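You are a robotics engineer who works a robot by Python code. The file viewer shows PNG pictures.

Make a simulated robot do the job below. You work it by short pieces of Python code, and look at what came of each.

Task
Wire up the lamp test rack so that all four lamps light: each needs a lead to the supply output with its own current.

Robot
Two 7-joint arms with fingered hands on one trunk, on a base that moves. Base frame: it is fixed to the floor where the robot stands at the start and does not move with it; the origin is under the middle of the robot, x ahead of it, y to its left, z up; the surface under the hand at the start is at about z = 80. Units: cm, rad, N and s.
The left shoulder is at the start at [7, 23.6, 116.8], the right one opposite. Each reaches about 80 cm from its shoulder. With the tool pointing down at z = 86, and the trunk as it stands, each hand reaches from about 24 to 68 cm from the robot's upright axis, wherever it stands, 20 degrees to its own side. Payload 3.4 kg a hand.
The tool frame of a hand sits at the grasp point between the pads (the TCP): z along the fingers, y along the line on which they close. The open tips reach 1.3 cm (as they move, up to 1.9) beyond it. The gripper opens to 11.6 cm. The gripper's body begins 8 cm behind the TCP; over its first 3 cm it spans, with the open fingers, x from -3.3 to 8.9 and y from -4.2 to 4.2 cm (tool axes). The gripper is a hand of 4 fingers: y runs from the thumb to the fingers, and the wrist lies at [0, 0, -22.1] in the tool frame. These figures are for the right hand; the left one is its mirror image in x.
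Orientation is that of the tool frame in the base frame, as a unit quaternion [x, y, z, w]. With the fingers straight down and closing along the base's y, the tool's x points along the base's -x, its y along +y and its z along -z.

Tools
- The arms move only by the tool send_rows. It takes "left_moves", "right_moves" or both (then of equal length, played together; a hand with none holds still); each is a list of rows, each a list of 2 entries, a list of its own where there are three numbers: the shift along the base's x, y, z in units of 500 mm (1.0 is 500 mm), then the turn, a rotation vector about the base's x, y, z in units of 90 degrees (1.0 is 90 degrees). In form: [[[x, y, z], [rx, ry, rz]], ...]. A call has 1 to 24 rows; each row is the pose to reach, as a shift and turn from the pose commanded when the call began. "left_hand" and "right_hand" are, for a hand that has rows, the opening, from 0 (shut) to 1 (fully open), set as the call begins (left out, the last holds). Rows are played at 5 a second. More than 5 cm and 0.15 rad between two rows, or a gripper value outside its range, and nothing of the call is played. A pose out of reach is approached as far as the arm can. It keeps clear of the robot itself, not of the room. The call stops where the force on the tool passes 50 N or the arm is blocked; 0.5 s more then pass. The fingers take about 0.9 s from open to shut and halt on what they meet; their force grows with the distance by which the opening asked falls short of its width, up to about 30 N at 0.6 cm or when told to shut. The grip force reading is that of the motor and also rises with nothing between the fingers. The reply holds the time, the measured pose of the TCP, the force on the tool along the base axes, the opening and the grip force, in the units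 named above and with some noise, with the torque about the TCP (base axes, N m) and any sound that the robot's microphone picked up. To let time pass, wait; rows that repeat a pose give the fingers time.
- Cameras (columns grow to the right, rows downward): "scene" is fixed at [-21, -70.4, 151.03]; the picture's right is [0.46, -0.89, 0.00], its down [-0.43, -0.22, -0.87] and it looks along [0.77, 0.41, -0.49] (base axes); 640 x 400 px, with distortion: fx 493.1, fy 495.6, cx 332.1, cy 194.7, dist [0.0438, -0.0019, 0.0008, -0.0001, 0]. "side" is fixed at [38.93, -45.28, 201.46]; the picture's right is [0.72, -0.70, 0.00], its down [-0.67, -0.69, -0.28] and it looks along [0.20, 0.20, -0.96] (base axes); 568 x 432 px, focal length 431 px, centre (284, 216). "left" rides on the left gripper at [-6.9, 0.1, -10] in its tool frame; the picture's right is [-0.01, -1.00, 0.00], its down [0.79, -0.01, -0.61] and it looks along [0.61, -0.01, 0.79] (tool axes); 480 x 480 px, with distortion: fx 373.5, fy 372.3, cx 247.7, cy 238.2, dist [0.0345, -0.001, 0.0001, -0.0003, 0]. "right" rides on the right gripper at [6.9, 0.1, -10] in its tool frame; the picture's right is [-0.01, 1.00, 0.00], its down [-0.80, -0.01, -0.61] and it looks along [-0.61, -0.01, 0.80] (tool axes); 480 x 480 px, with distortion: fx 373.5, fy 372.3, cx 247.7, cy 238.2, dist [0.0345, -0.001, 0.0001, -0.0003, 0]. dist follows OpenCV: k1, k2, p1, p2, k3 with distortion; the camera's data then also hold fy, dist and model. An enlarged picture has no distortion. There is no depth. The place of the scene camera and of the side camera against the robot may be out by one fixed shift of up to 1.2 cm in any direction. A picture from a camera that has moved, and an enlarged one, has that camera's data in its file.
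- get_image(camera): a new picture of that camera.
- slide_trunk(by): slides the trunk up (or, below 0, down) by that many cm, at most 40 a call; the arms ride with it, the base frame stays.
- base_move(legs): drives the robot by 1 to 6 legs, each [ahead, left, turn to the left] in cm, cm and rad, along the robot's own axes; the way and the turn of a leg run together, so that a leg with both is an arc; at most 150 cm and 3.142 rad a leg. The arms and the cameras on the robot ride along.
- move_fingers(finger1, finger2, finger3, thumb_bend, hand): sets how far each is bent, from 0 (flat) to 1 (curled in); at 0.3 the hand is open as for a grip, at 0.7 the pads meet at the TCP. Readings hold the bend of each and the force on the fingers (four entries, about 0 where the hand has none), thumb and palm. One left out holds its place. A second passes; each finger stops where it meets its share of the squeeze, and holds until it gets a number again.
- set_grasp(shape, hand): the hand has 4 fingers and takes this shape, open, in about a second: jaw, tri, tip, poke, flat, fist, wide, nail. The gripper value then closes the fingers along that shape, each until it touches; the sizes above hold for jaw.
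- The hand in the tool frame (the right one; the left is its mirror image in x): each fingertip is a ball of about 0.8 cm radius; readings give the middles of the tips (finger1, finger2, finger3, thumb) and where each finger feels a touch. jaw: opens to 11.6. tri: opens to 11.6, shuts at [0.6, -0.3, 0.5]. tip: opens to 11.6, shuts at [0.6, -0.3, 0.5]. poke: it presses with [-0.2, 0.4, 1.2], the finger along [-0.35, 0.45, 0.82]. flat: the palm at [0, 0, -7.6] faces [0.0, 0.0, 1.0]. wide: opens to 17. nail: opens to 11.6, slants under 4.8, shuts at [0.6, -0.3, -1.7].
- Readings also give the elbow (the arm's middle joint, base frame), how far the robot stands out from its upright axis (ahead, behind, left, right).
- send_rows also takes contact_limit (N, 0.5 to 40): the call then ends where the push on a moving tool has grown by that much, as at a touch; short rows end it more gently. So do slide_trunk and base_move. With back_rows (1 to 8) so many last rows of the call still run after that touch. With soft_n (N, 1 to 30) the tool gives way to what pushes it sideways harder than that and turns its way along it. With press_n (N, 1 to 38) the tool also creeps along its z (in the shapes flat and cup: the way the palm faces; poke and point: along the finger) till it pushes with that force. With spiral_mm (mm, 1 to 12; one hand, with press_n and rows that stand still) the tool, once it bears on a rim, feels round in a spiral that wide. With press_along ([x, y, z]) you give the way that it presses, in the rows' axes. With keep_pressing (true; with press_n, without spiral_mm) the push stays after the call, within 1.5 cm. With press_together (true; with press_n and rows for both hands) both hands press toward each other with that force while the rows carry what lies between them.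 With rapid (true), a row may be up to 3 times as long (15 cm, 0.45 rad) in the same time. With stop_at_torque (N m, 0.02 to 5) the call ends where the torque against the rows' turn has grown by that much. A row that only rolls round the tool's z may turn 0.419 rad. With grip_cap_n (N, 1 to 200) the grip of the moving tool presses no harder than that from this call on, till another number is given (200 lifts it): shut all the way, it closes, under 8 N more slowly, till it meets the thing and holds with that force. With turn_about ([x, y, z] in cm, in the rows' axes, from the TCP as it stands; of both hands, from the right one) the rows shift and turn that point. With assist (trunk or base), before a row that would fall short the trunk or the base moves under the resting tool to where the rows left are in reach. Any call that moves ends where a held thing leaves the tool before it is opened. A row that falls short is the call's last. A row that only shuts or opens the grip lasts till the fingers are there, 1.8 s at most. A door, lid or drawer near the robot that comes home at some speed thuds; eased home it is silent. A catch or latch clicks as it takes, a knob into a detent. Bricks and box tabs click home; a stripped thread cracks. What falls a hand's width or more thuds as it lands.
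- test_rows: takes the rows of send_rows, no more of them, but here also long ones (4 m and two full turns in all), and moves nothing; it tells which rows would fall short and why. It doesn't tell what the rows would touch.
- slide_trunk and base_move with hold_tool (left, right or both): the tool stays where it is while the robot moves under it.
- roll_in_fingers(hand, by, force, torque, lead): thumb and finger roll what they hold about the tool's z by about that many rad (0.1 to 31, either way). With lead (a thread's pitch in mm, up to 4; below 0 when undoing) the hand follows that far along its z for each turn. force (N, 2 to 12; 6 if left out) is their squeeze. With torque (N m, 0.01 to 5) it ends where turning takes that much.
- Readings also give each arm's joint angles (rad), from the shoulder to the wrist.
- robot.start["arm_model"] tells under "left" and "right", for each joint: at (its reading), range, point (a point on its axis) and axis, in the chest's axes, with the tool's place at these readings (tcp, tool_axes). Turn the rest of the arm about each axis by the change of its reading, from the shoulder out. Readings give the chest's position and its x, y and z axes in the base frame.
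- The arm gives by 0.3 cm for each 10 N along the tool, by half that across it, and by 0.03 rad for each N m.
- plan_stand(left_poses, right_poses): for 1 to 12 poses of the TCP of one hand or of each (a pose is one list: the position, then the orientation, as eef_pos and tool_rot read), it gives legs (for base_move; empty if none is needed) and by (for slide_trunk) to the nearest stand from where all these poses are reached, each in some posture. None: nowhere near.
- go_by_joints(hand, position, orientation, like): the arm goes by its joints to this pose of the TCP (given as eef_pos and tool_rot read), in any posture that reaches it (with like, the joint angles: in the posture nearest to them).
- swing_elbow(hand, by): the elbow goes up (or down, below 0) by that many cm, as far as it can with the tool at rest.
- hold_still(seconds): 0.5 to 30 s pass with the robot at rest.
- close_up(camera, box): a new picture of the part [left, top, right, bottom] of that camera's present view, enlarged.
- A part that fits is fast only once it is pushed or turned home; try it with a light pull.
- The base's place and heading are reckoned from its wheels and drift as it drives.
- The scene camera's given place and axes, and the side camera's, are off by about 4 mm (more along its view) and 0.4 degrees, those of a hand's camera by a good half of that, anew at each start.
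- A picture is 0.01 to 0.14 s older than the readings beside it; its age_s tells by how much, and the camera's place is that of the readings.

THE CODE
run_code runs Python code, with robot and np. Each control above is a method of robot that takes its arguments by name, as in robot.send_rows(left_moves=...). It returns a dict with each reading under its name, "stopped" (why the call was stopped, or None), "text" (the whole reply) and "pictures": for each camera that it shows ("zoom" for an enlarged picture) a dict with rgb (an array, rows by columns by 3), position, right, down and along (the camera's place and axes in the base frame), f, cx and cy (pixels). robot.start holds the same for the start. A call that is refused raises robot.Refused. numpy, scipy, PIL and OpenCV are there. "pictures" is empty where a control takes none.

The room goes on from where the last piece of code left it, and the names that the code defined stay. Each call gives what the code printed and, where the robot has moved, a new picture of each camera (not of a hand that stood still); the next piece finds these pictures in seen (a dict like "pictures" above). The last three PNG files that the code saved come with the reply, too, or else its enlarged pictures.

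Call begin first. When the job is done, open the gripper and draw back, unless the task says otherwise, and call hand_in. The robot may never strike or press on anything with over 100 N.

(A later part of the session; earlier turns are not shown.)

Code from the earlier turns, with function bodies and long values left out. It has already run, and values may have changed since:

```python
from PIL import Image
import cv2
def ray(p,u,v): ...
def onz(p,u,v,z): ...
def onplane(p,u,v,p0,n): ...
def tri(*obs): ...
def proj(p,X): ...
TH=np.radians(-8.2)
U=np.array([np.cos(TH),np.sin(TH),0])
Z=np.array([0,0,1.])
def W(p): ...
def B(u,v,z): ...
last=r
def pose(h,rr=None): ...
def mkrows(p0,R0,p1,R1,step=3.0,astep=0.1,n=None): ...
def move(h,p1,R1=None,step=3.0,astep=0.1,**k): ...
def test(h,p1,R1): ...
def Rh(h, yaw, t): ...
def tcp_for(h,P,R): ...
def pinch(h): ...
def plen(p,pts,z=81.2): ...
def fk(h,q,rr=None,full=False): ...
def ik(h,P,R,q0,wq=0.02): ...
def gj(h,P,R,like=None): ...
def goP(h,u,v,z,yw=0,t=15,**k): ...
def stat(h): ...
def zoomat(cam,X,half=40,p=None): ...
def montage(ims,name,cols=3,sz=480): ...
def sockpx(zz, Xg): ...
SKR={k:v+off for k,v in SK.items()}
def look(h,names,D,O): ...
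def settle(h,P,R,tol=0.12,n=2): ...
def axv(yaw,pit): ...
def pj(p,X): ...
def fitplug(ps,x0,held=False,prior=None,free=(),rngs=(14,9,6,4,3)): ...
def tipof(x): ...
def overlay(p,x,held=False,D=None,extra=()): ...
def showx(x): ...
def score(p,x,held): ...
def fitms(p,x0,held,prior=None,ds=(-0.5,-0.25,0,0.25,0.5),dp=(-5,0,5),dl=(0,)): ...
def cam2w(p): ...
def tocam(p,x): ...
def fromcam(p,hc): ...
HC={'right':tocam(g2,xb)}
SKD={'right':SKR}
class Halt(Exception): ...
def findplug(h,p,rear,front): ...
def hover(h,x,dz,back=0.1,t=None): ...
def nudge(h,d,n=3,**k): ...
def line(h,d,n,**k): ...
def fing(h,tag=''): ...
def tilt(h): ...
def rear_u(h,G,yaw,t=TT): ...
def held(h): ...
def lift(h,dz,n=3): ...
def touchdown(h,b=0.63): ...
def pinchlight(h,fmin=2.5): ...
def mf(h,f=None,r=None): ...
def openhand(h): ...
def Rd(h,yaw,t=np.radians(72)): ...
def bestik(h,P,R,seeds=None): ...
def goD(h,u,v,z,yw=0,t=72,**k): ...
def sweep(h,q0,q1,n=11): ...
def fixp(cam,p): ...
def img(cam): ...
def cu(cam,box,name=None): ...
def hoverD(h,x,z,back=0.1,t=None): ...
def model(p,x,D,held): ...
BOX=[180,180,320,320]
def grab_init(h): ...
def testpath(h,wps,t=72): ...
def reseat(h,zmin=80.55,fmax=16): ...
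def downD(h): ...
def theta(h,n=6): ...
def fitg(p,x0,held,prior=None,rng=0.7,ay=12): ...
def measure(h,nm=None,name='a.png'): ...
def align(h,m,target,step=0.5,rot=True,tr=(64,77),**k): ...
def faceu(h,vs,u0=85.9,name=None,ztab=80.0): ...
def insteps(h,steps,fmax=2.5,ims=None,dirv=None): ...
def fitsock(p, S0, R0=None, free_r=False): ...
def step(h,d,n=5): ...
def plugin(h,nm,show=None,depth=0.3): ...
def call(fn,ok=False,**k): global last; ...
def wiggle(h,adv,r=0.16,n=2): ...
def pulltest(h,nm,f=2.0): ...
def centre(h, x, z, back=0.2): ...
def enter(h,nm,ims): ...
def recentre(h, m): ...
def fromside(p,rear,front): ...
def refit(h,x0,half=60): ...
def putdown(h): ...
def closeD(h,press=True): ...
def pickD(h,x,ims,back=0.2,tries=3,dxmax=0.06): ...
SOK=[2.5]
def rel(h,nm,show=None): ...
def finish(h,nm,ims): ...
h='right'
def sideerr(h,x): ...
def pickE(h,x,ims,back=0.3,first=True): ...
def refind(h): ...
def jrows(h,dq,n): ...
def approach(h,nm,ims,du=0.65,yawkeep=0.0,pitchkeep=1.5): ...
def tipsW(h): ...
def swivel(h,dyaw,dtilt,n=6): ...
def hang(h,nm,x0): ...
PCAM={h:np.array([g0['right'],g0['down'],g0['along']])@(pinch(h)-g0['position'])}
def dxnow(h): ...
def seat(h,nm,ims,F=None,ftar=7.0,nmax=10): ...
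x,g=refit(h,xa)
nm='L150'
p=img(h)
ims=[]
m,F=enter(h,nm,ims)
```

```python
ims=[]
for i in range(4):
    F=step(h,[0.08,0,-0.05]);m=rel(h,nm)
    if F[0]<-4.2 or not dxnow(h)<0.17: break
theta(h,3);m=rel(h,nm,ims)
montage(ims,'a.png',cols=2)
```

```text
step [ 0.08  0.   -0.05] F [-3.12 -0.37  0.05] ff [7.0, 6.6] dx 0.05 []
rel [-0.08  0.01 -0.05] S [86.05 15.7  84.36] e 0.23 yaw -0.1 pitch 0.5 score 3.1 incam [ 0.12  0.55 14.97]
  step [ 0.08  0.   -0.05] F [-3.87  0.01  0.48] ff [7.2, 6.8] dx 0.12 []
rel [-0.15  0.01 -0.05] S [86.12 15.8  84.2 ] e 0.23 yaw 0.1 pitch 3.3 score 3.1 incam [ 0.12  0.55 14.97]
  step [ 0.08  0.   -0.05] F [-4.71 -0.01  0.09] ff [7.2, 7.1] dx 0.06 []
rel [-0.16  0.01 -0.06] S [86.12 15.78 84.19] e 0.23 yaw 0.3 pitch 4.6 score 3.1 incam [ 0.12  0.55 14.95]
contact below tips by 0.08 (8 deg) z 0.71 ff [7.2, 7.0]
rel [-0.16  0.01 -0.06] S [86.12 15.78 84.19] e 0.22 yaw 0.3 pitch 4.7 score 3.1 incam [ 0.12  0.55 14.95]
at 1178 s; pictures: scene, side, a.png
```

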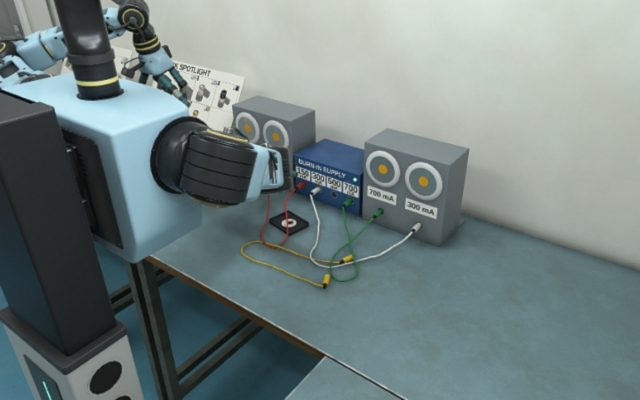

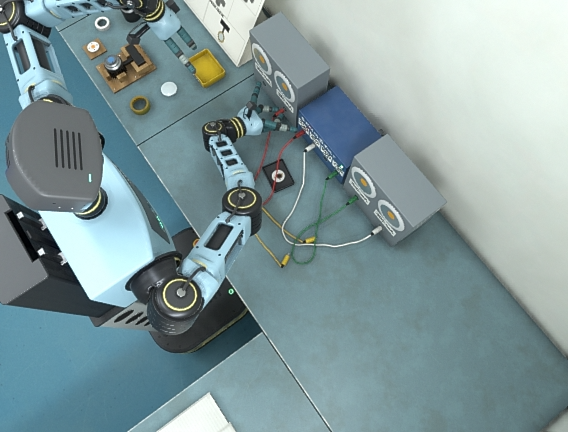

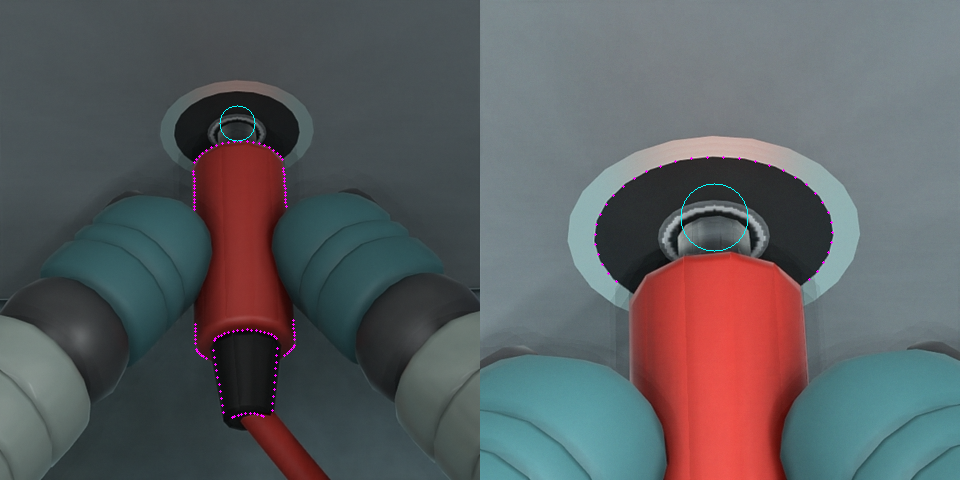

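```python
ims=[]
m,sn=seat(h,nm,ims,F,ftar=6.8);tipsW(h);fing(h);stat(h)
montage(ims,'a.png',cols=2)
```

```text
wiggle 0.10 F [-4.11 -0.32 -0.01] ff [7.3, 6.2] dx 0.17
rel [-0.3   0.01 -0.07] S [86.07 15.83 84.32] e 0.24 yaw -0.4 pitch 4.7 score 3.2 incam [ 0.13  0.58 14.95]
  wiggle 0.13 F [-4.73 -0.34  0.19] ff [6.9, 6.6] dx 0.07
rel [-0.35  0.   -0.08] S [86.19 15.78 84.29] e 0.24 yaw 0.5 pitch 6.4 score 3.2 incam [ 0.12  0.61 14.93]
  step [ 0.   -0.01  0.19] F [-4.84  0.33 -0.29] ff [6.8, 6.6] dx 0.18 []
  wiggle 0.10 F [-4.55  0.52  0.36] ff [6.4, 6.8] dx 0.06
rel [-0.39 -0.01 -0.13] S [85.98 15.79 84.29] e 0.24 yaw 1.1 pitch 3.2 score 3.0 incam [ 0.11  0.67 14.89]
  wiggle 0.11 F [-3.95 -0.51  0.79] ff [6.4, 5.9] dx 0.13
rel [-0.4  -0.01 -0.18] S [86.16 15.68 84.36] e 0.24 yaw 0.6 pitch 6.1 score 3.0 incam [ 0.12  0.77 14.88]
  wiggle 0.14 F [-1.16 -0.6   5.25] ff [4.2, 4.2] dx 0.39
rel [-0.33  0.01 -0.2 ] S [86.03 15.66 84.24] e 0.21 yaw 0.2 pitch 13.3 score 2.3 incam [ 0.11  1.32 15.11]
slipped
rel [-0.33  0.01 -0.2 ] S [86.03 15.66 84.24] e 0.20 yaw 0.3 pitch 13.5 score 2.3 incam [ 0.11  1.32 15.12]
snapped False
fingertips [[83.4, 6.7, 89.4], [84.1, 15.1, 85.4], [84.1, 16.5, 85.3], [83.8, 25.0, 89.4]]
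 P [84.11 15.86 85.35] F [-1.16 -0.6   5.25] ff [0.0, 4.2, 4.2, 0.0] tips [[1.88, 9.21, -1.06], [-1.89, 0.75, 0.48], [-1.9, -0.65, 0.51], [1.89, -9.16, -1.09]] touch [None, [-2.25, 0.3, 0.72], [-2.33, -0.21, 0.64], None]
right P [84.11 15.86 85.35] q [1.096, -0.337, -1.936, 0.902, -0.068, -1.302, -2.77] F [-1.2, -0.5, 4.4] elbow [ 54.73 -10.12 106.27] chest z 118.53
at 1199 s; pictures: scene, right, side, a.png
```

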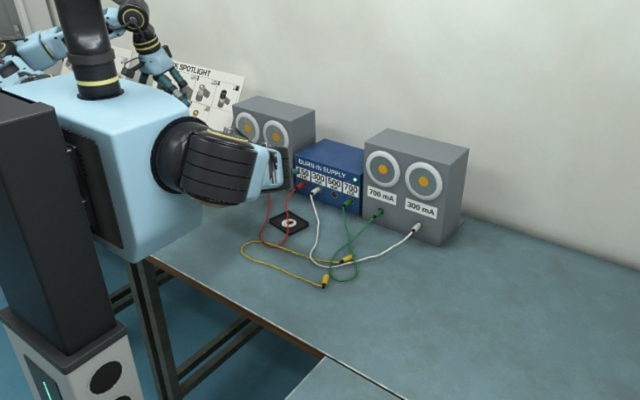

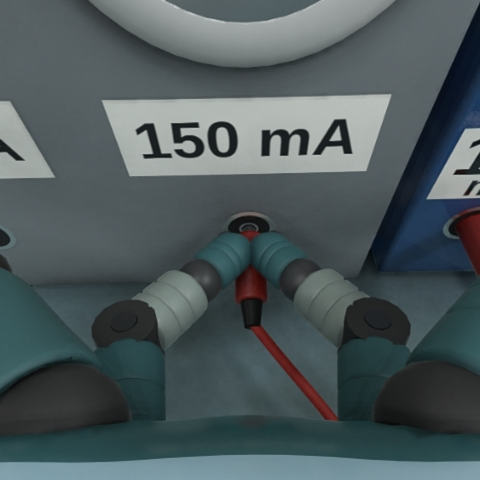

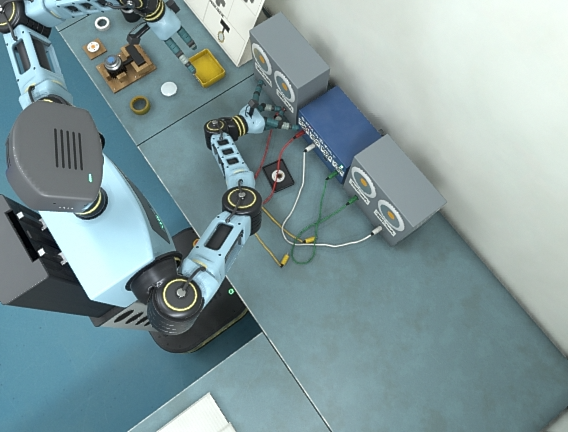

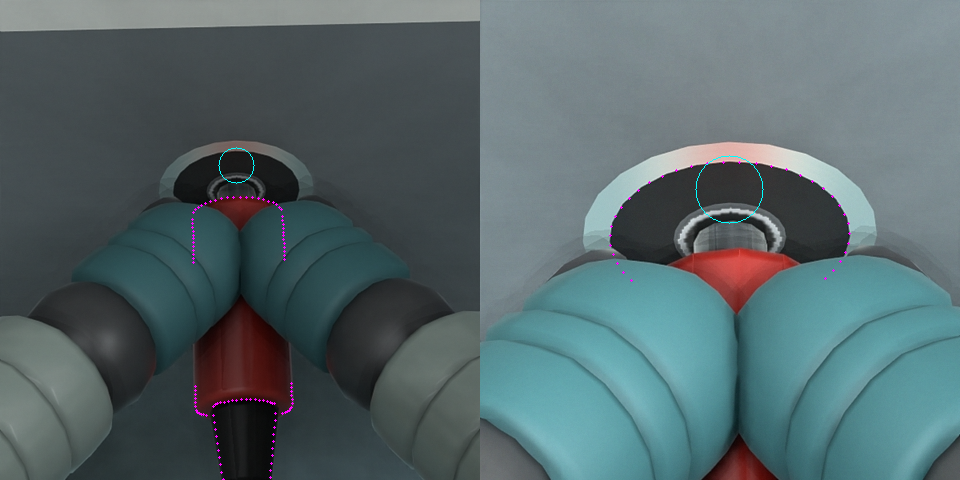

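```python
x=m['x'].copy()
mf(h,0.61);fing(h)
step(h,[-0.7,0,-0.5])
def hang(h,nm,x0):
    p=img(h);g=zoomat(h,x0[:3]+U*0.3,80,p);x,s=fitg(g,x0,False,None,rng=0.4,ay=4)
    zz=zoomat(h,SKD[h][nm],42,p);S,e,_=fitsock(zz,SKD[h][nm]);S=S+g['position']-zz['position']
    o=g['position'];tip=tipof(x);ts=np.linspace(0.9,1.1,201);a=axv(x[3],x[4])
    k=ts[np.argmin([np.linalg.norm(np.cross(o+(tip-o)*t-S,a)) for t in ts])]
    C=o+(x[:3]-o)*k;Pc=o+np.array([g['right'],g['down'],g['along']]).T@PCAM[h]
    print(showx(x),'score %.1f'%s,'k %.3f'%k,'tip-S',W(o+(tip-o)*k-S),'C-P',W(C-Pc))
    return x,C,Pc,overlay(g,x)
def flank(h,nm,x,back=0.45,up=0.03):
    for i in range(5):
        x,C,Pc,im=hang(h,nm,x)
        G=C-back*axv(x[3],x[4])+Z*up;e=W(G-Pc)
        if np.linalg.norm(e)<0.08: break
        step(h,e*(1 if i<2 else 0.7))
    return x,im
x[:3]=SKR[nm]-1.9*axv(TH,np.radians(8))+Z*0.2;x[4]=np.radians(8)
x,im=flank(h,nm,x)
montage([img(h)['rgb'],im],'a.png',cols=2)
```

```text
P [84.14 15.92 85.03] F [-0.08  0.05  1.65] ff [0.0, 0.0, 0.1, 0.0] tips [[1.88, 9.21, -1.06], [-1.89, 2.07, 0.42], [-1.89, -2.1, 0.48], [1.89, -9.16, -1.09]] touch None
  step [-0.7  0.  -0.5] F [-0.26 -0.05  0.31] ff [0.1, 0.0] dx nan []
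C [84.09 15.64 84.  ] yaw 0.7 pitch 8.0 score 3.1 k 1.006 tip-S [ 0.38 -0.01  0.06] C-P [ 0.62  0.03 -0.37]
  step [ 0.17  0.02 -0.4 ] F [ 0.   -0.08  0.48] ff [0.1, 0.0] dx nan []
C [84.07 15.59 84.17] yaw 0.7 pitch 7.5 score 3.0 k 1.010 tip-S [ 0.38 -0.01  0.05] C-P [ 0.44 -0.06  0.13]
  step [-0.   -0.07  0.1 ] F [-0.24 -0.1  -0.53] ff [0.1, 0.0] dx nan []
C [83.94 15.79 84.11] yaw 0.7 pitch 7.4 score 3.1 k 1.011 tip-S [ 0.37 -0.01  0.05] C-P [0.44 0.02 0.04]
at 1204 s; pictures: scene, right, side, a.png
```

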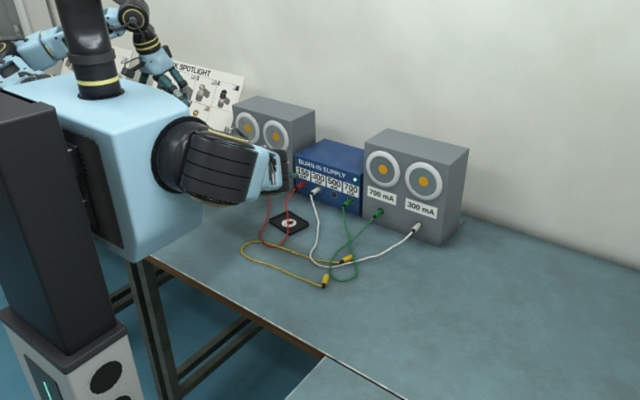

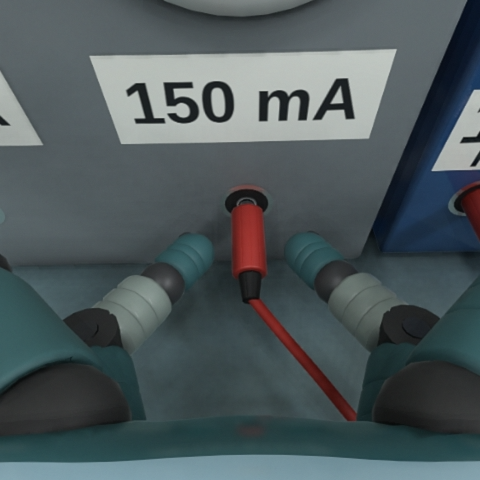

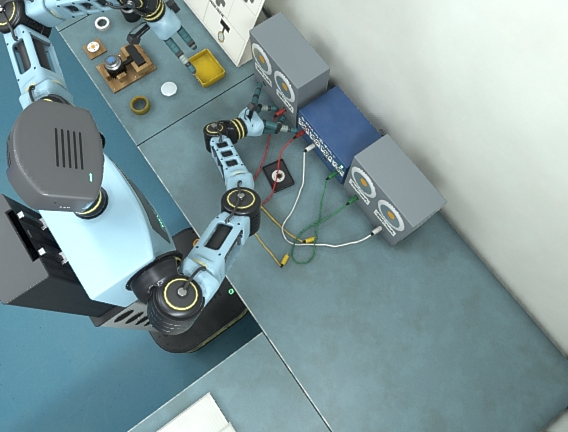

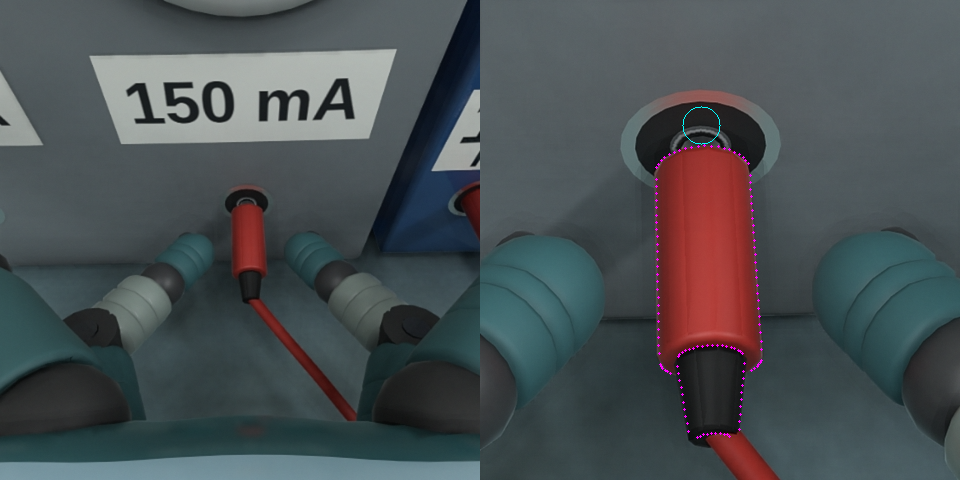

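```python
def regrip(h,x):
    mf(h,0.64);mf(h,0.665);mf(h,0.69);fing(h)
    dx=theta(h,4)
    g=cu(h,BOX);x2,s=fitg(g,x,True,rng=0.6,ay=10);HC[h]=tocam(g,x2);print(showx(x2),s,HC[h]);return dx,s
dx,s=regrip(h,x)
ims=[]
if dx is not None and -0.2<dx<0.08:
    m=rel(h,nm);F=step(h,[0.05,0,0]+recentre(h,m))
    m,sn=seat(h,nm,ims,F,ftar=7.3);tipsW(h);fing(h);stat(h)
    montage(ims,'a.png',cols=2)
```

```text
P [83.56 15.88 84.16] F [-1.13  0.52  0.33] ff [0.0, 8.6, 9.0, 0.0] tips [[1.88, 9.21, -1.06], [-1.95, 1.3, 0.62], [-1.9, -1.22, 0.62], [1.89, -9.16, -1.09]] touch [None, [-1.75, 0.63, 0.59], [-1.71, -0.52, 0.57], None]
contact below tips by -0.12 (-11 deg) z 0.62 ff [8.7, 9.6]
C [83.97 15.76 84.1 ] yaw 1.5 pitch 7.2 3.0557477175168497 (array([ 0.09,  0.21, 14.39]), array([-0.05, -0.87,  0.49]))
rel [-0.3   0.01 -0.14] S [85.95 15.83 84.23] e 0.23 yaw 1.4 pitch 7.5 score 3.1 incam [ 0.09  0.21 14.42]
  step [0.05 0.03 0.2 ] F [-2.44  0.69 -1.29] ff [8.9, 9.6] dx -0.13 []
  wiggle 0.22 F [-6.12 -0.13 -1.31] ff [9.9, 10.1] dx -0.13
rel [-0.35  0.   -0.2 ] S [86.06 15.77 84.25] e 0.25 yaw 1.1 pitch 2.6 score 3.1 incam [ 0.15  0.28 14.33]
  wiggle 0.06 F [-5.4   0.31 -1.3 ] ff [9.8, 9.8] dx -0.08
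rel [-0.41 -0.   -0.22] S [86.   15.78 84.25] e 0.21 yaw 1.1 pitch 2.2 score 3.2 incam [ 0.15  0.28 14.29]
  wiggle 0.10 F [-4.35  0.02 -0.78] ff [9.6, 9.4] dx -0.19
rel [-0.5  -0.   -0.17] S [86.12 15.69 84.24] e 0.23 yaw 1.2 pitch 3.4 score 3.3 incam [ 0.15  0.28 14.33]
SOUND ['heard: snap']
  wiggle 0.15 F [-4.36  0.43 -1.44] ff [9.8, 9.7] dx -0.15
rel [-0.58 -0.01 -0.15] S [85.97 15.78 84.35] e 0.23 yaw 1.2 pitch 0.7 score 3.4 incam [ 0.14  0.31 14.28]
  wiggle 0.15 F [-6.13  0.19 -1.21] ff [9.9, 9.9] dx -0.13
rel [-0.62 -0.02 -0.58] S [85.98 15.7  84.24] e 0.24 yaw 0.8 pitch 4.3 score 3.3 incam [ 0.14  0.23 14.06]
rel [-0.61 -0.02 -0.59] S [85.98 15.7  84.24] e 0.23 yaw 0.8 pitch 4.2 score 3.3 incam [ 0.14  0.23 14.05]
snapped True
fingertips [[83.6, 6.6, 88.5], [84.3, 14.5, 84.4], [84.2, 16.9, 84.4], [83.9, 24.9, 88.6]]
 P [84.18 15.76 84.46] F [-6.13  0.19 -1.21] ff [0.0, 9.9, 9.9, 0.0] tips [[1.88, 9.21, -1.06], [-1.95, 1.3, 0.62], [-1.93, -1.15, 0.53], [1.89, -9.16, -1.09]] touch [None, [-1.85, 0.75, 0.49], [-1.69, -0.6, 0.56], None]
right P [84.18 15.76 84.46] q [1.04, -0.337, -1.874, 0.869, -0.143, -1.279, -2.801] F [-6.6, 0.2, -1.8] elbow [ 53.92 -10.45 105.16] chest z 118.57
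at 1230 s; pictures: scene, right, side, a.png
```

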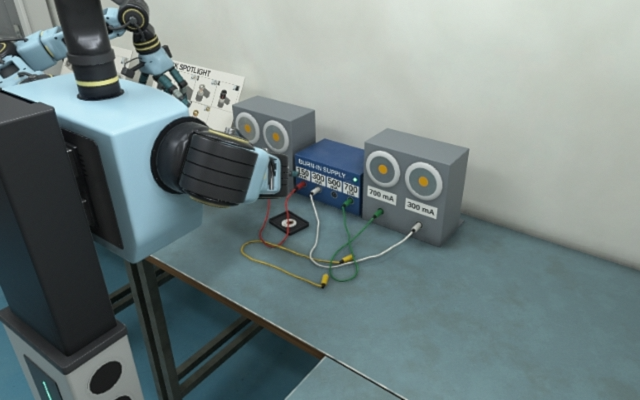

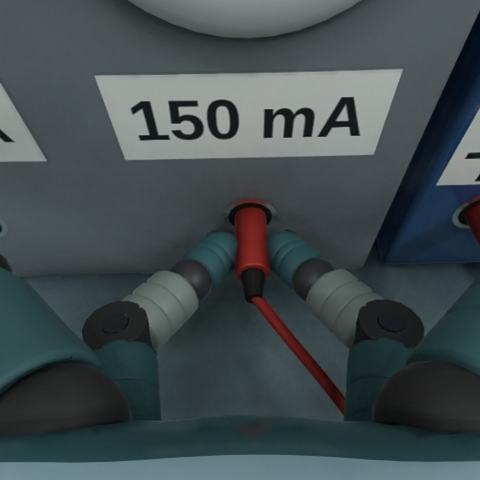

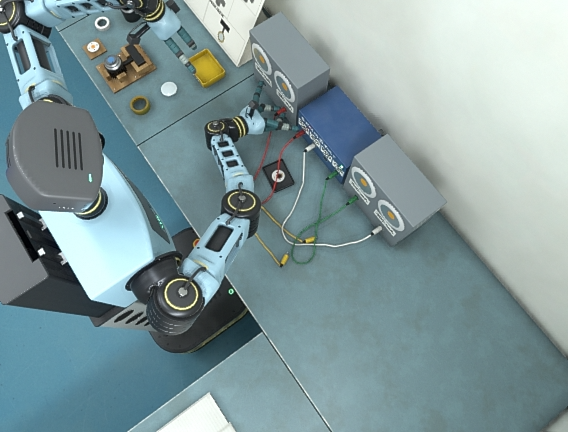

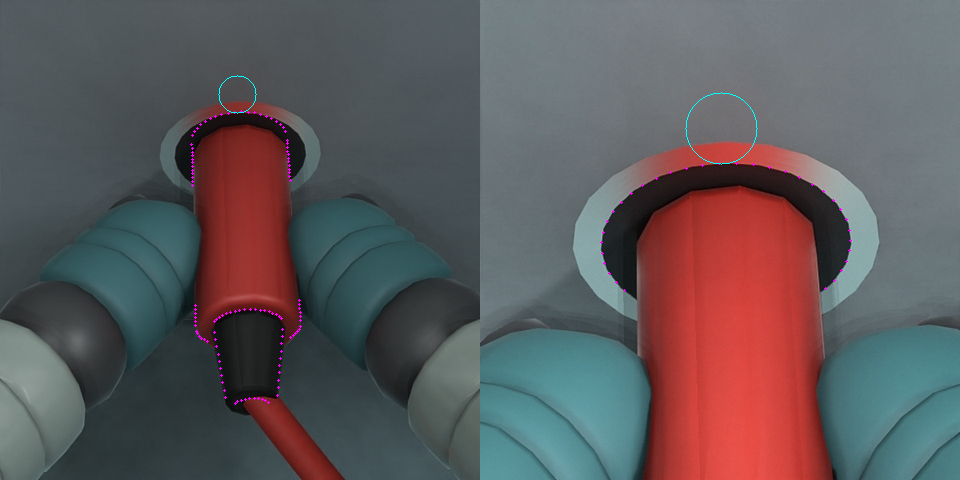

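```python
ims=[]
r=finish(h,nm,ims);stat(h)
montage(ims,'a.png',cols=2)
goD(h,77,12,94,5,t=73,step=1.5,astep=0.08,ok=True);stat(h)
psc=cu('scene',[220,170,400,300],'b.png')
```

```text
wiggle 0.10 F [-6.29  0.92 -0.26] ff [9.2, 10.3] dx -0.19
rel [-0.6  -0.03 -0.68] S [86.03 15.74 84.26] e 0.23 yaw 2.2 pitch 7.5 score 3.1 incam [ 0.13  0.21 13.97]
  step [-0.15  0.    0.  ] F [-4.28  1.23 -0.56] ff [8.8, 10.4] dx -0.13 []
  step [-0.15  0.    0.  ] F [-1.34  1.71 -0.76] ff [8.2, 10.2] dx -0.13 []
  step [-0.08  0.    0.  ] F [-0.32  2.35 -0.45] ff [7.7, 10.2] dx -0.18 []
  step [-0.08  0.    0.  ] F [ 0.82  2.57 -0.24] ff [7.8, 9.6] dx -0.17 []
  step [-0.08  0.    0.  ] F [ 2.7   2.3  -0.11] ff [7.3, 9.3] dx -0.15 []
rel [-0.6  -0.05 -0.66] S [86.05 15.65 84.26] e 0.22 yaw 3.6 pitch 7.5 score 3.3 incam [ 0.08  0.12 14.07]
  step [0.12 0.   0.  ] F [1.91 1.72 0.85] ff [7.7, 8.7] dx -0.16 []
  step [0.12 0.   0.  ] F [-1.02  1.28 -1.23] ff [8.1, 9.3] dx -0.15 []
  step [0.12 0.   0.  ] F [-3.31  1.75 -1.08] ff [8.1, 9.8] dx -0.10 []
  step [-0.06  0.    0.  ] F [-3.14  1.24 -0.57] ff [8.5, 9.3] dx -0.16 []
plug C [84.5  15.66 84.38] yaw 2.5 pitch 1.2 score 3.4 S [86.13 15.75 84.27] rel [-0.65 -0.01 -0.16] gap -0.03
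right P [80.51 15.7  86.39] q [1.066, -0.257, -1.864, 1.127, -0.143, -1.454, -2.827] F [0.1, 0.2, -0.6] elbow [ 54.89 -12.3  105.03] chest z 118.5
right P [77.15 12.13 93.99] q [1.433, -0.047, -1.963, 1.7, 0.126, -1.607, -2.752] F [-0.1, -0.8, -0.1] elbow [ 59.89 -17.99 113.31] chest z 118.44
at 1248 s; pictures: scene, right, side, a.png, b.png
```

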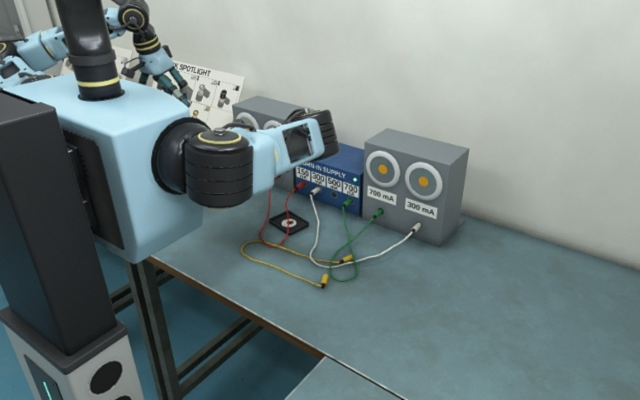

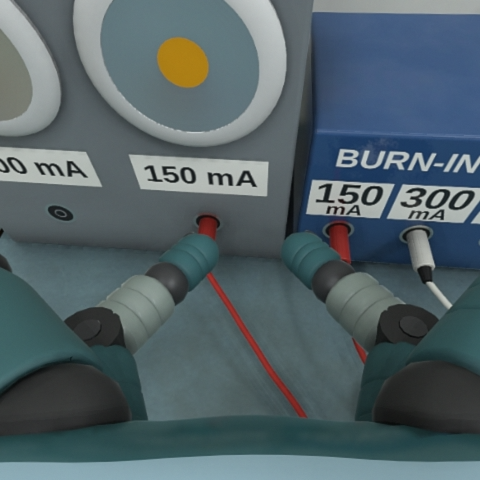

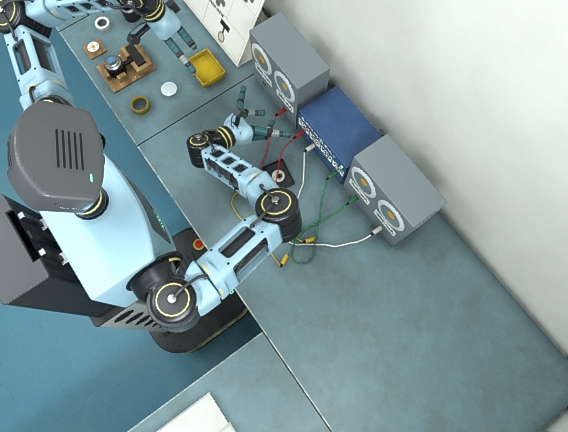

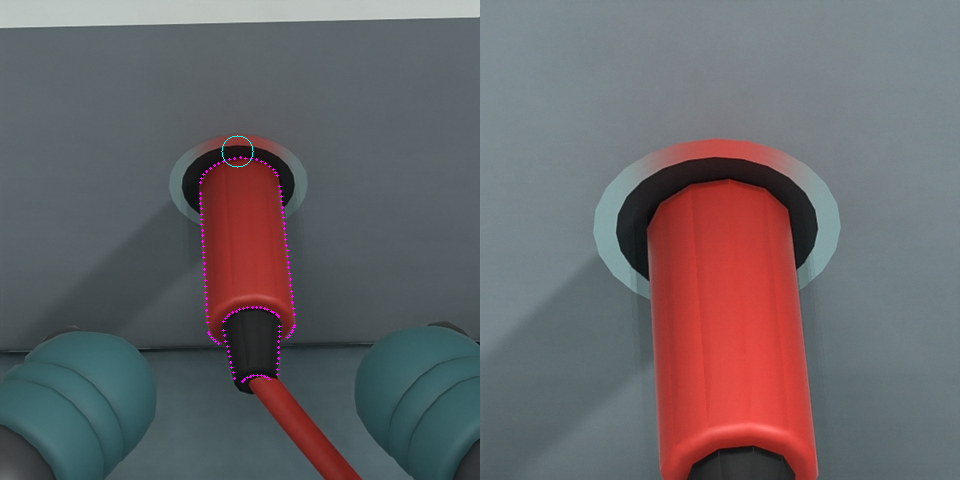

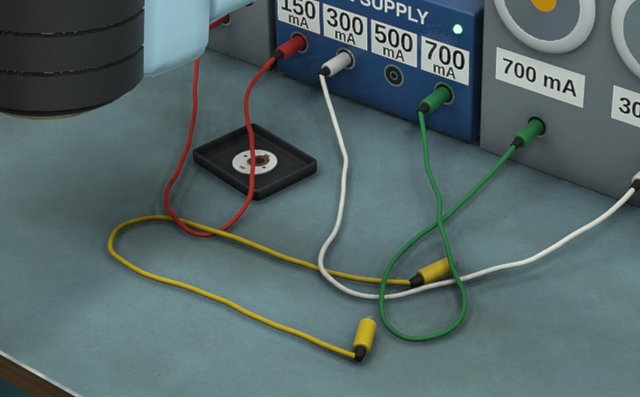

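```python
goD(h,78,-5,95,5,t=73,step=2,astep=0.08,ok=True)
rr=call('base_move',legs=[[-20,0,0]],ok=True);print('chest',W(last['chest position']));stat(h);stat('left')
ps=cu('side',[255,215,335,275],'b.png')
psc=cu('scene',[295,245,375,295],'a.png')
```

```text
chest [  5.52   2.   118.37]
right P [57.25 -5.18 95.08] q [1.614, 0.546, -2.142, 2.189, -0.021, -1.477, -2.691] F [0.2, 0.4, 0.3] elbow [ 36.96 -33.97 118.19] chest z 118.37
left P [ 48.74  35.18 109.02] q [1.749, 1.468, -1.337, 2.162, -1.496, 1.7, 2.272] F [0.3, -0.1, -0.1] elbow [ 18.01  52.45 120.05] chest z 118.37
at 1252 s; pictures: scene, right, left, side, b.png, a.png
```

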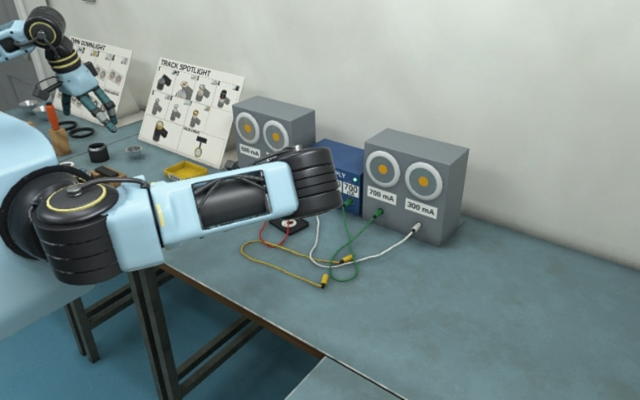

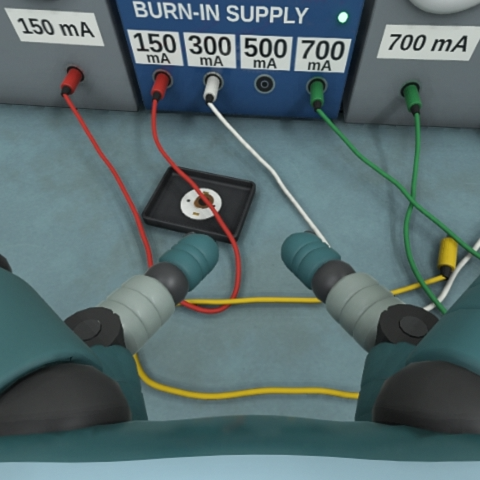

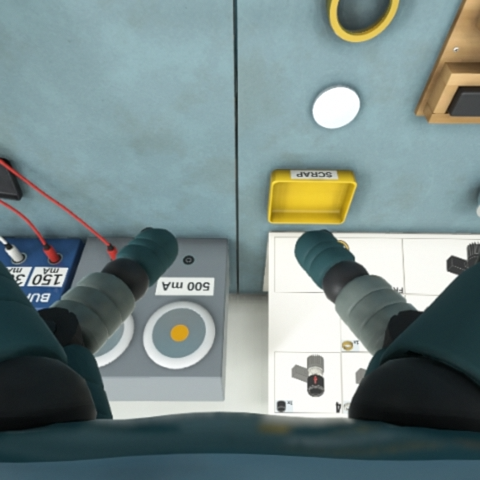

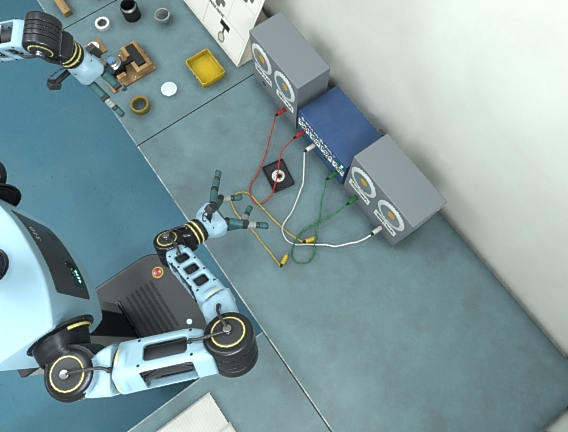

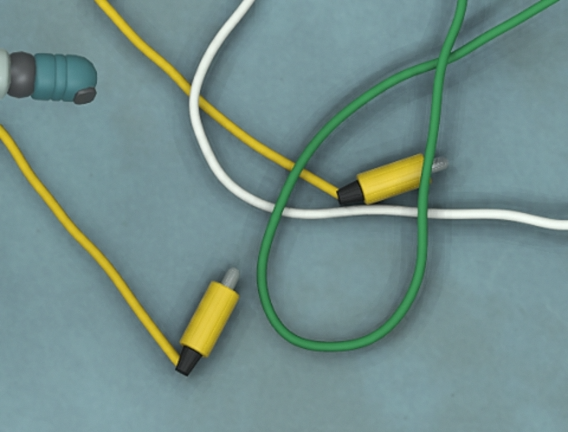

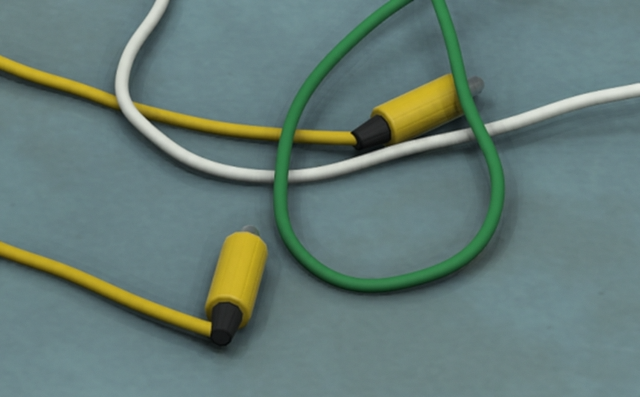

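```python
xy=fromside(ps,(196,349),(224,286));print(showx(xy))
goD(h,54.5,-19,89,10,t=68,step=1.5,astep=0.08,ok=True);stat(h)
p=img(h);Image.fromarray(cv2.resize(p['rgb'],(960,960))).save('a.png')
for t in (50,40,30): testpath(h,[(58.5,-16.5,84,10),(58.5,-16.5,80.85,10),(51,-15.5,80.85,10)],t=t)
for q in [(178,366),(150,335),(100,262),(50,190),(0,125)]: print(W(onz(ps,*q,80.3)+B(0.6,-0.2,0)))
```

```text
C [ 59.05 -21.15  80.62] yaw 30.4 pitch 0.0
right P [ 54.61 -19.01  88.86] q [1.518, 1.168, -2.283, 2.279, -0.44, -0.986, -2.738] F [0.1, -0.5, 0.6] elbow [ 24.69 -46.06 115.92] chest z 118.4
every row is in reach
right fingertips at the last pose, as now bent (base frame): [[49.8, -31.7, 84.9], [48.3, -24.6, 80.9], [48.2, -20.6, 80.9], [49.2, -13.3, 84.9]]
every row is in reach
right fingertips at the last pose, as now bent (base frame): [[50.4, -31.7, 84.6], [48.3, -24.6, 80.9], [48.2, -20.6, 80.9], [49.9, -13.3, 84.6]]
right hand would fall short: row 1, 2 (row 1: joint 3, 7 at its end (1 is at the shoulder); short by 1.1 cm and 0.105 rad; another posture of the arm reaches the last pose; with assist the robot looks for a place from which the rows are in reach)
right fingertips at the last pose, as now bent (base frame): [[51.0, -31.7, 84.2], [48.3, -24.6, 80.9], [48.2, -20.6, 80.9], [50.5, -13.3, 84.2]]
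[ 56.98 -21.83  80.3 ]
[ 56.8  -20.15  80.3 ]
[ 56.9  -16.55  80.3 ]
[ 56.98 -12.94  80.3 ]
[56.89 -9.51 80.3 ]
at 1255 s; pictures: scene, right, side, a.png
```

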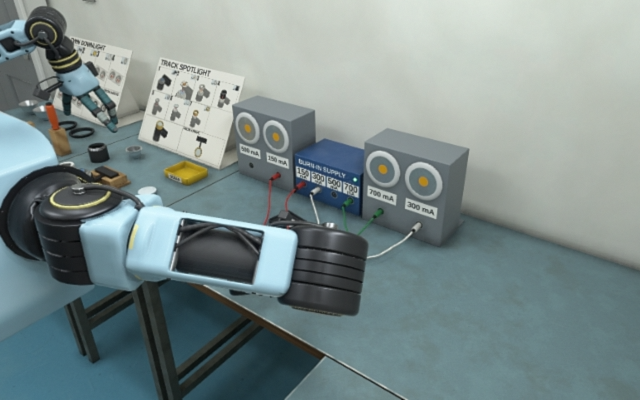

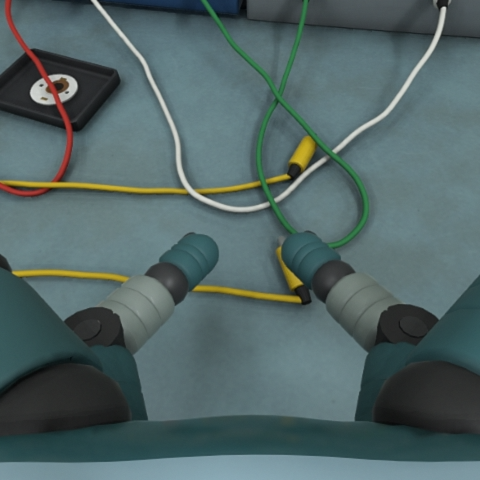

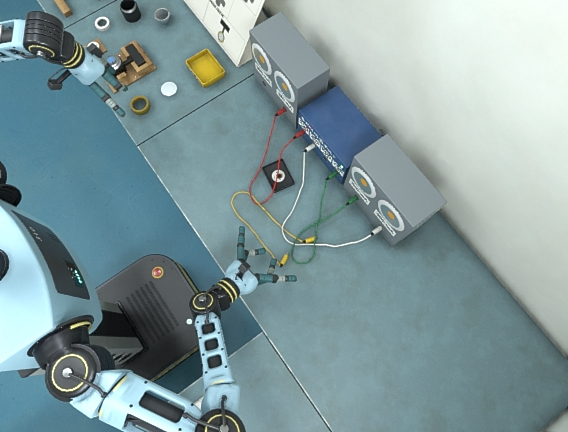

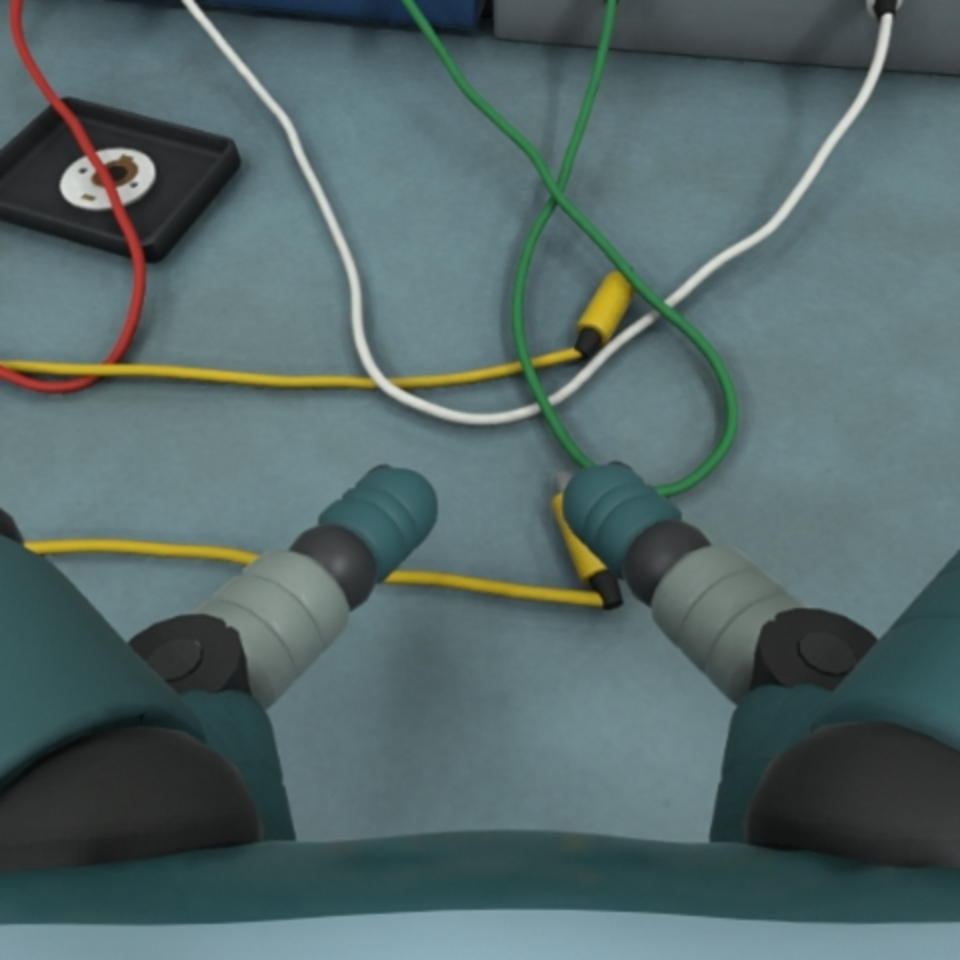

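```python
mf(h,0.68)
goD(h,59.3,-15.8,84,8,t=42,step=1.2,astep=0.07,ok=True);stat(h)
im0=img(h)['rgb']
goD(h,59.3,-15.8,81.6,8,t=42,step=0.8,ok=True)
line(h,-Z*1.2,8,contact_limit=1.5);fing(h)
nudge(h,Z*0.08,3,ok=True);fing(h)
im1=img(h)['rgb']
line(h,B(-5.5,0.5,0),10,contact_limit=5);fing(h)
im2=img(h)['rgb']
montage([im0,im1,im2],'a.png',cols=3)
ps=cu('side',[235,205,335,280],'b.png')
```

```text
right P [ 59.35 -15.68  84.18] q [1.787, 0.752, -2.347, 1.963, 0.501, -0.77, -3.004] F [-0.3, -0.1, -1.0] elbow [ 33.53 -39.14 120.77] chest z 118.03
STOPPED send_rows stopped in row 7 (right hand): the force on the tool changed by as muc
 P [ 59.36 -15.91  81.01] F [0.38 0.86 0.2 ] ff [0.0, 0.0, 0.0, 0.1] tips [[1.88, 9.21, -1.06], [-1.94, 1.15, 0.55], [-1.83, -1.04, 0.52], [1.89, -9.16, -1.09]] touch None
 P [ 59.26 -15.95  80.89] F [ 0.08 -0.1   0.08] ff [0.0, 0.0, 0.0, 0.1] tips [[1.88, 9.21, -1.06], [-1.94, 1.15, 0.55], [-1.83, -1.04, 0.52], [1.89, -9.16, -1.09]] touch None
 P [ 53.88 -15.48  80.96] F [0.17 0.23 0.4 ] ff [0.1, 0.0, 0.1, 0.1] tips [[1.88, 9.21, -1.06], [-1.94, 1.15, 0.55], [-1.83, -1.04, 0.52], [1.89, -9.16, -1.09]] touch None
at 1265 s; pictures: scene, right, side, a.png, b.png
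```

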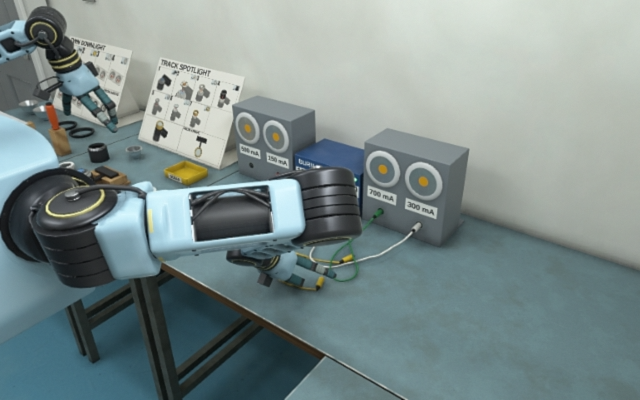

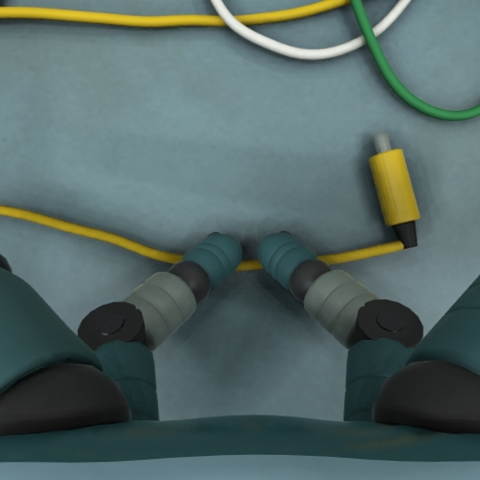

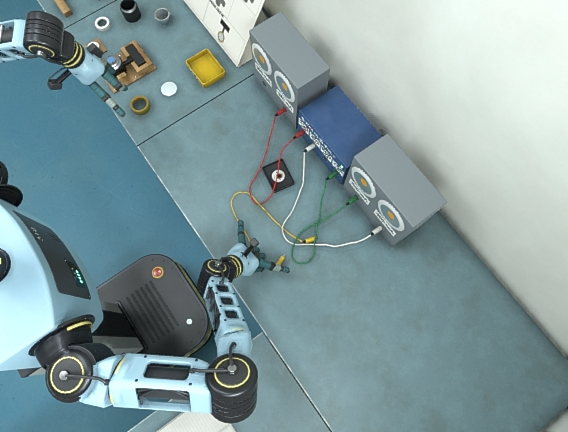

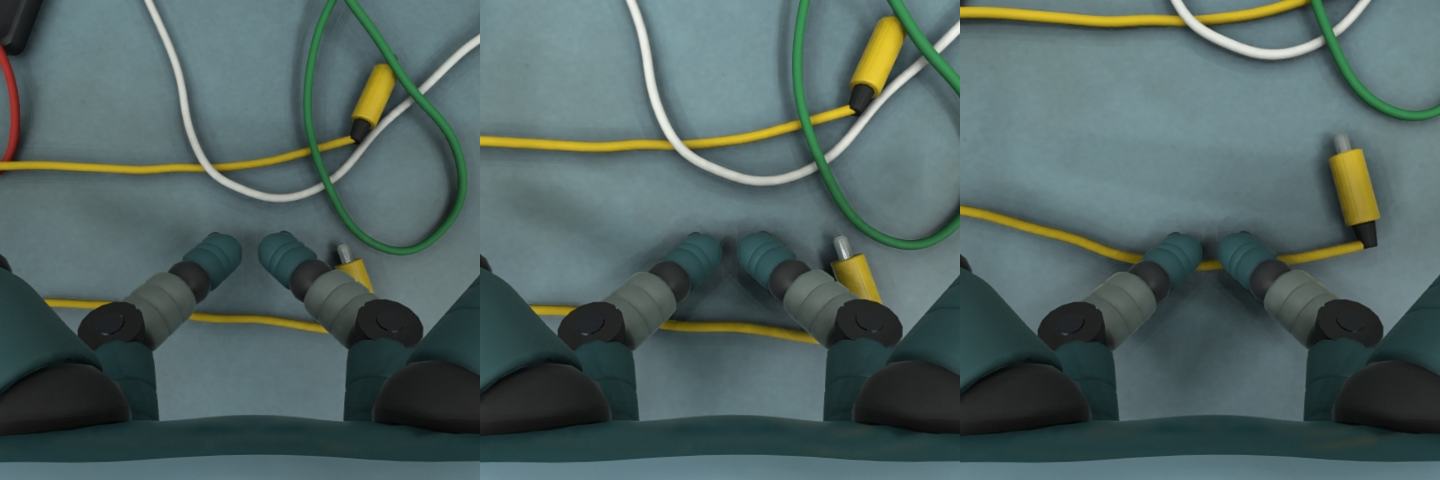

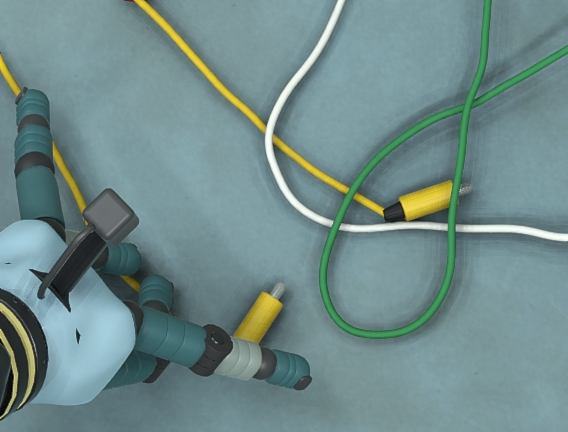

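```python
stat(h)
line(h,B(-5.0,0.8,0),10,contact_limit=5);fing(h);stat(h)
p=img(h);Image.fromarray(p['rgb']).save('a.png')
```

```text
right P [ 53.88 -15.48  80.96] q [1.676, 0.805, -2.36, 2.1, 0.291, -0.899, -2.875] F [0.2, 0.2, 0.4] elbow [ 32.91 -40.09 118.27] chest z 118.04
 P [ 48.9  -14.75  80.95] F [0.68 0.2  0.8 ] ff [0.0, 0.0, 0.1, 0.0] tips [[1.88, 9.21, -1.06], [-1.94, 1.15, 0.55], [-1.9, -1.08, 0.36], [1.89, -9.16, -1.09]] touch None
right P [ 48.9  -14.75  80.95] q [1.642, 0.841, -2.381, 2.257, 0.195, -1.04, -2.813] F [0.7, 0.1, 0.8] elbow [ 32.03 -40.78 117.41] chest z 118.04
at 1267 s; pictures: scene, right, side, a.png
```

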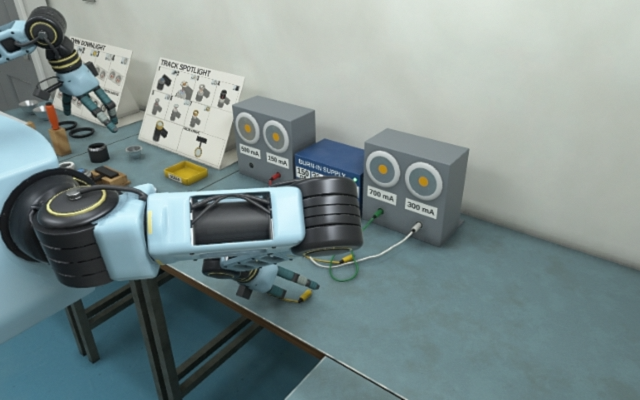

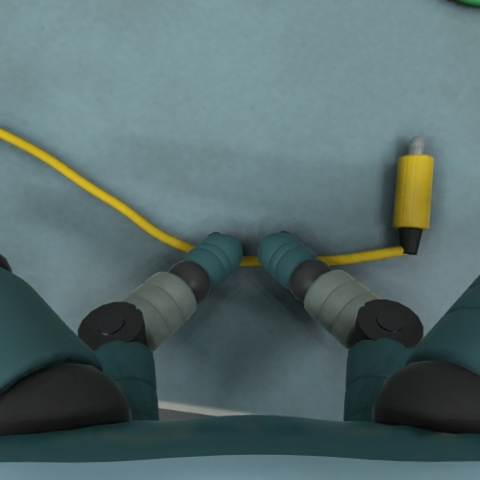

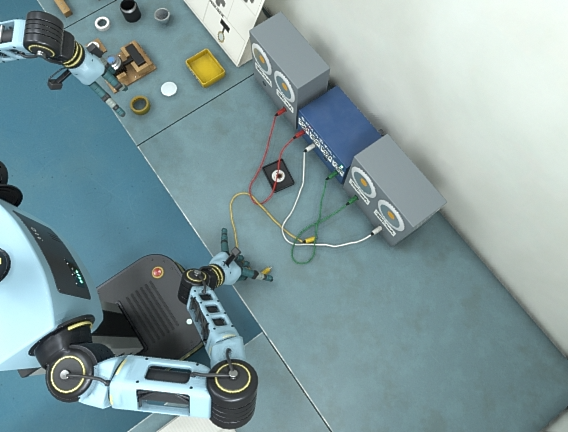

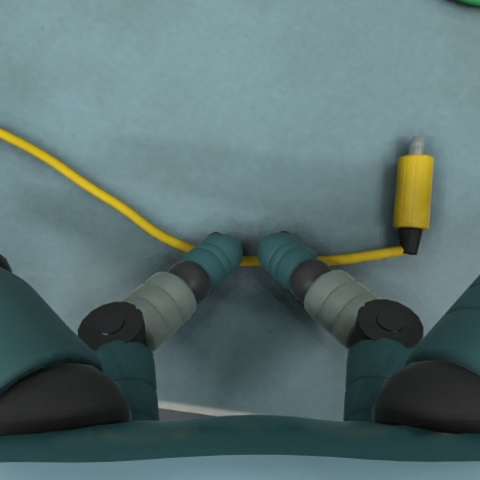

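```python
line(h,B(0,2.6,0),8,contact_limit=5);fing(h);stat(h)
p=img(h);Image.fromarray(p['rgb']).save('a.png')
```

```text
P [ 48.67 -12.19  81.05] F [ 0.13 -0.89  1.7 ] ff [0.0, 0.1, 0.1, 0.0] tips [[1.88, 9.21, -1.06], [-1.94, 1.15, 0.55], [-1.97, -1.02, 0.38], [1.89, -9.16, -1.09]] touch None
right P [ 48.67 -12.19  81.05] q [1.606, 0.747, -2.334, 2.239, 0.236, -1.103, -2.784] F [0.0, -0.9, 1.7] elbow [ 33.74 -39.1  117.05] chest z 118.07
at 1270 s; pictures: scene, right, side, a.png
```

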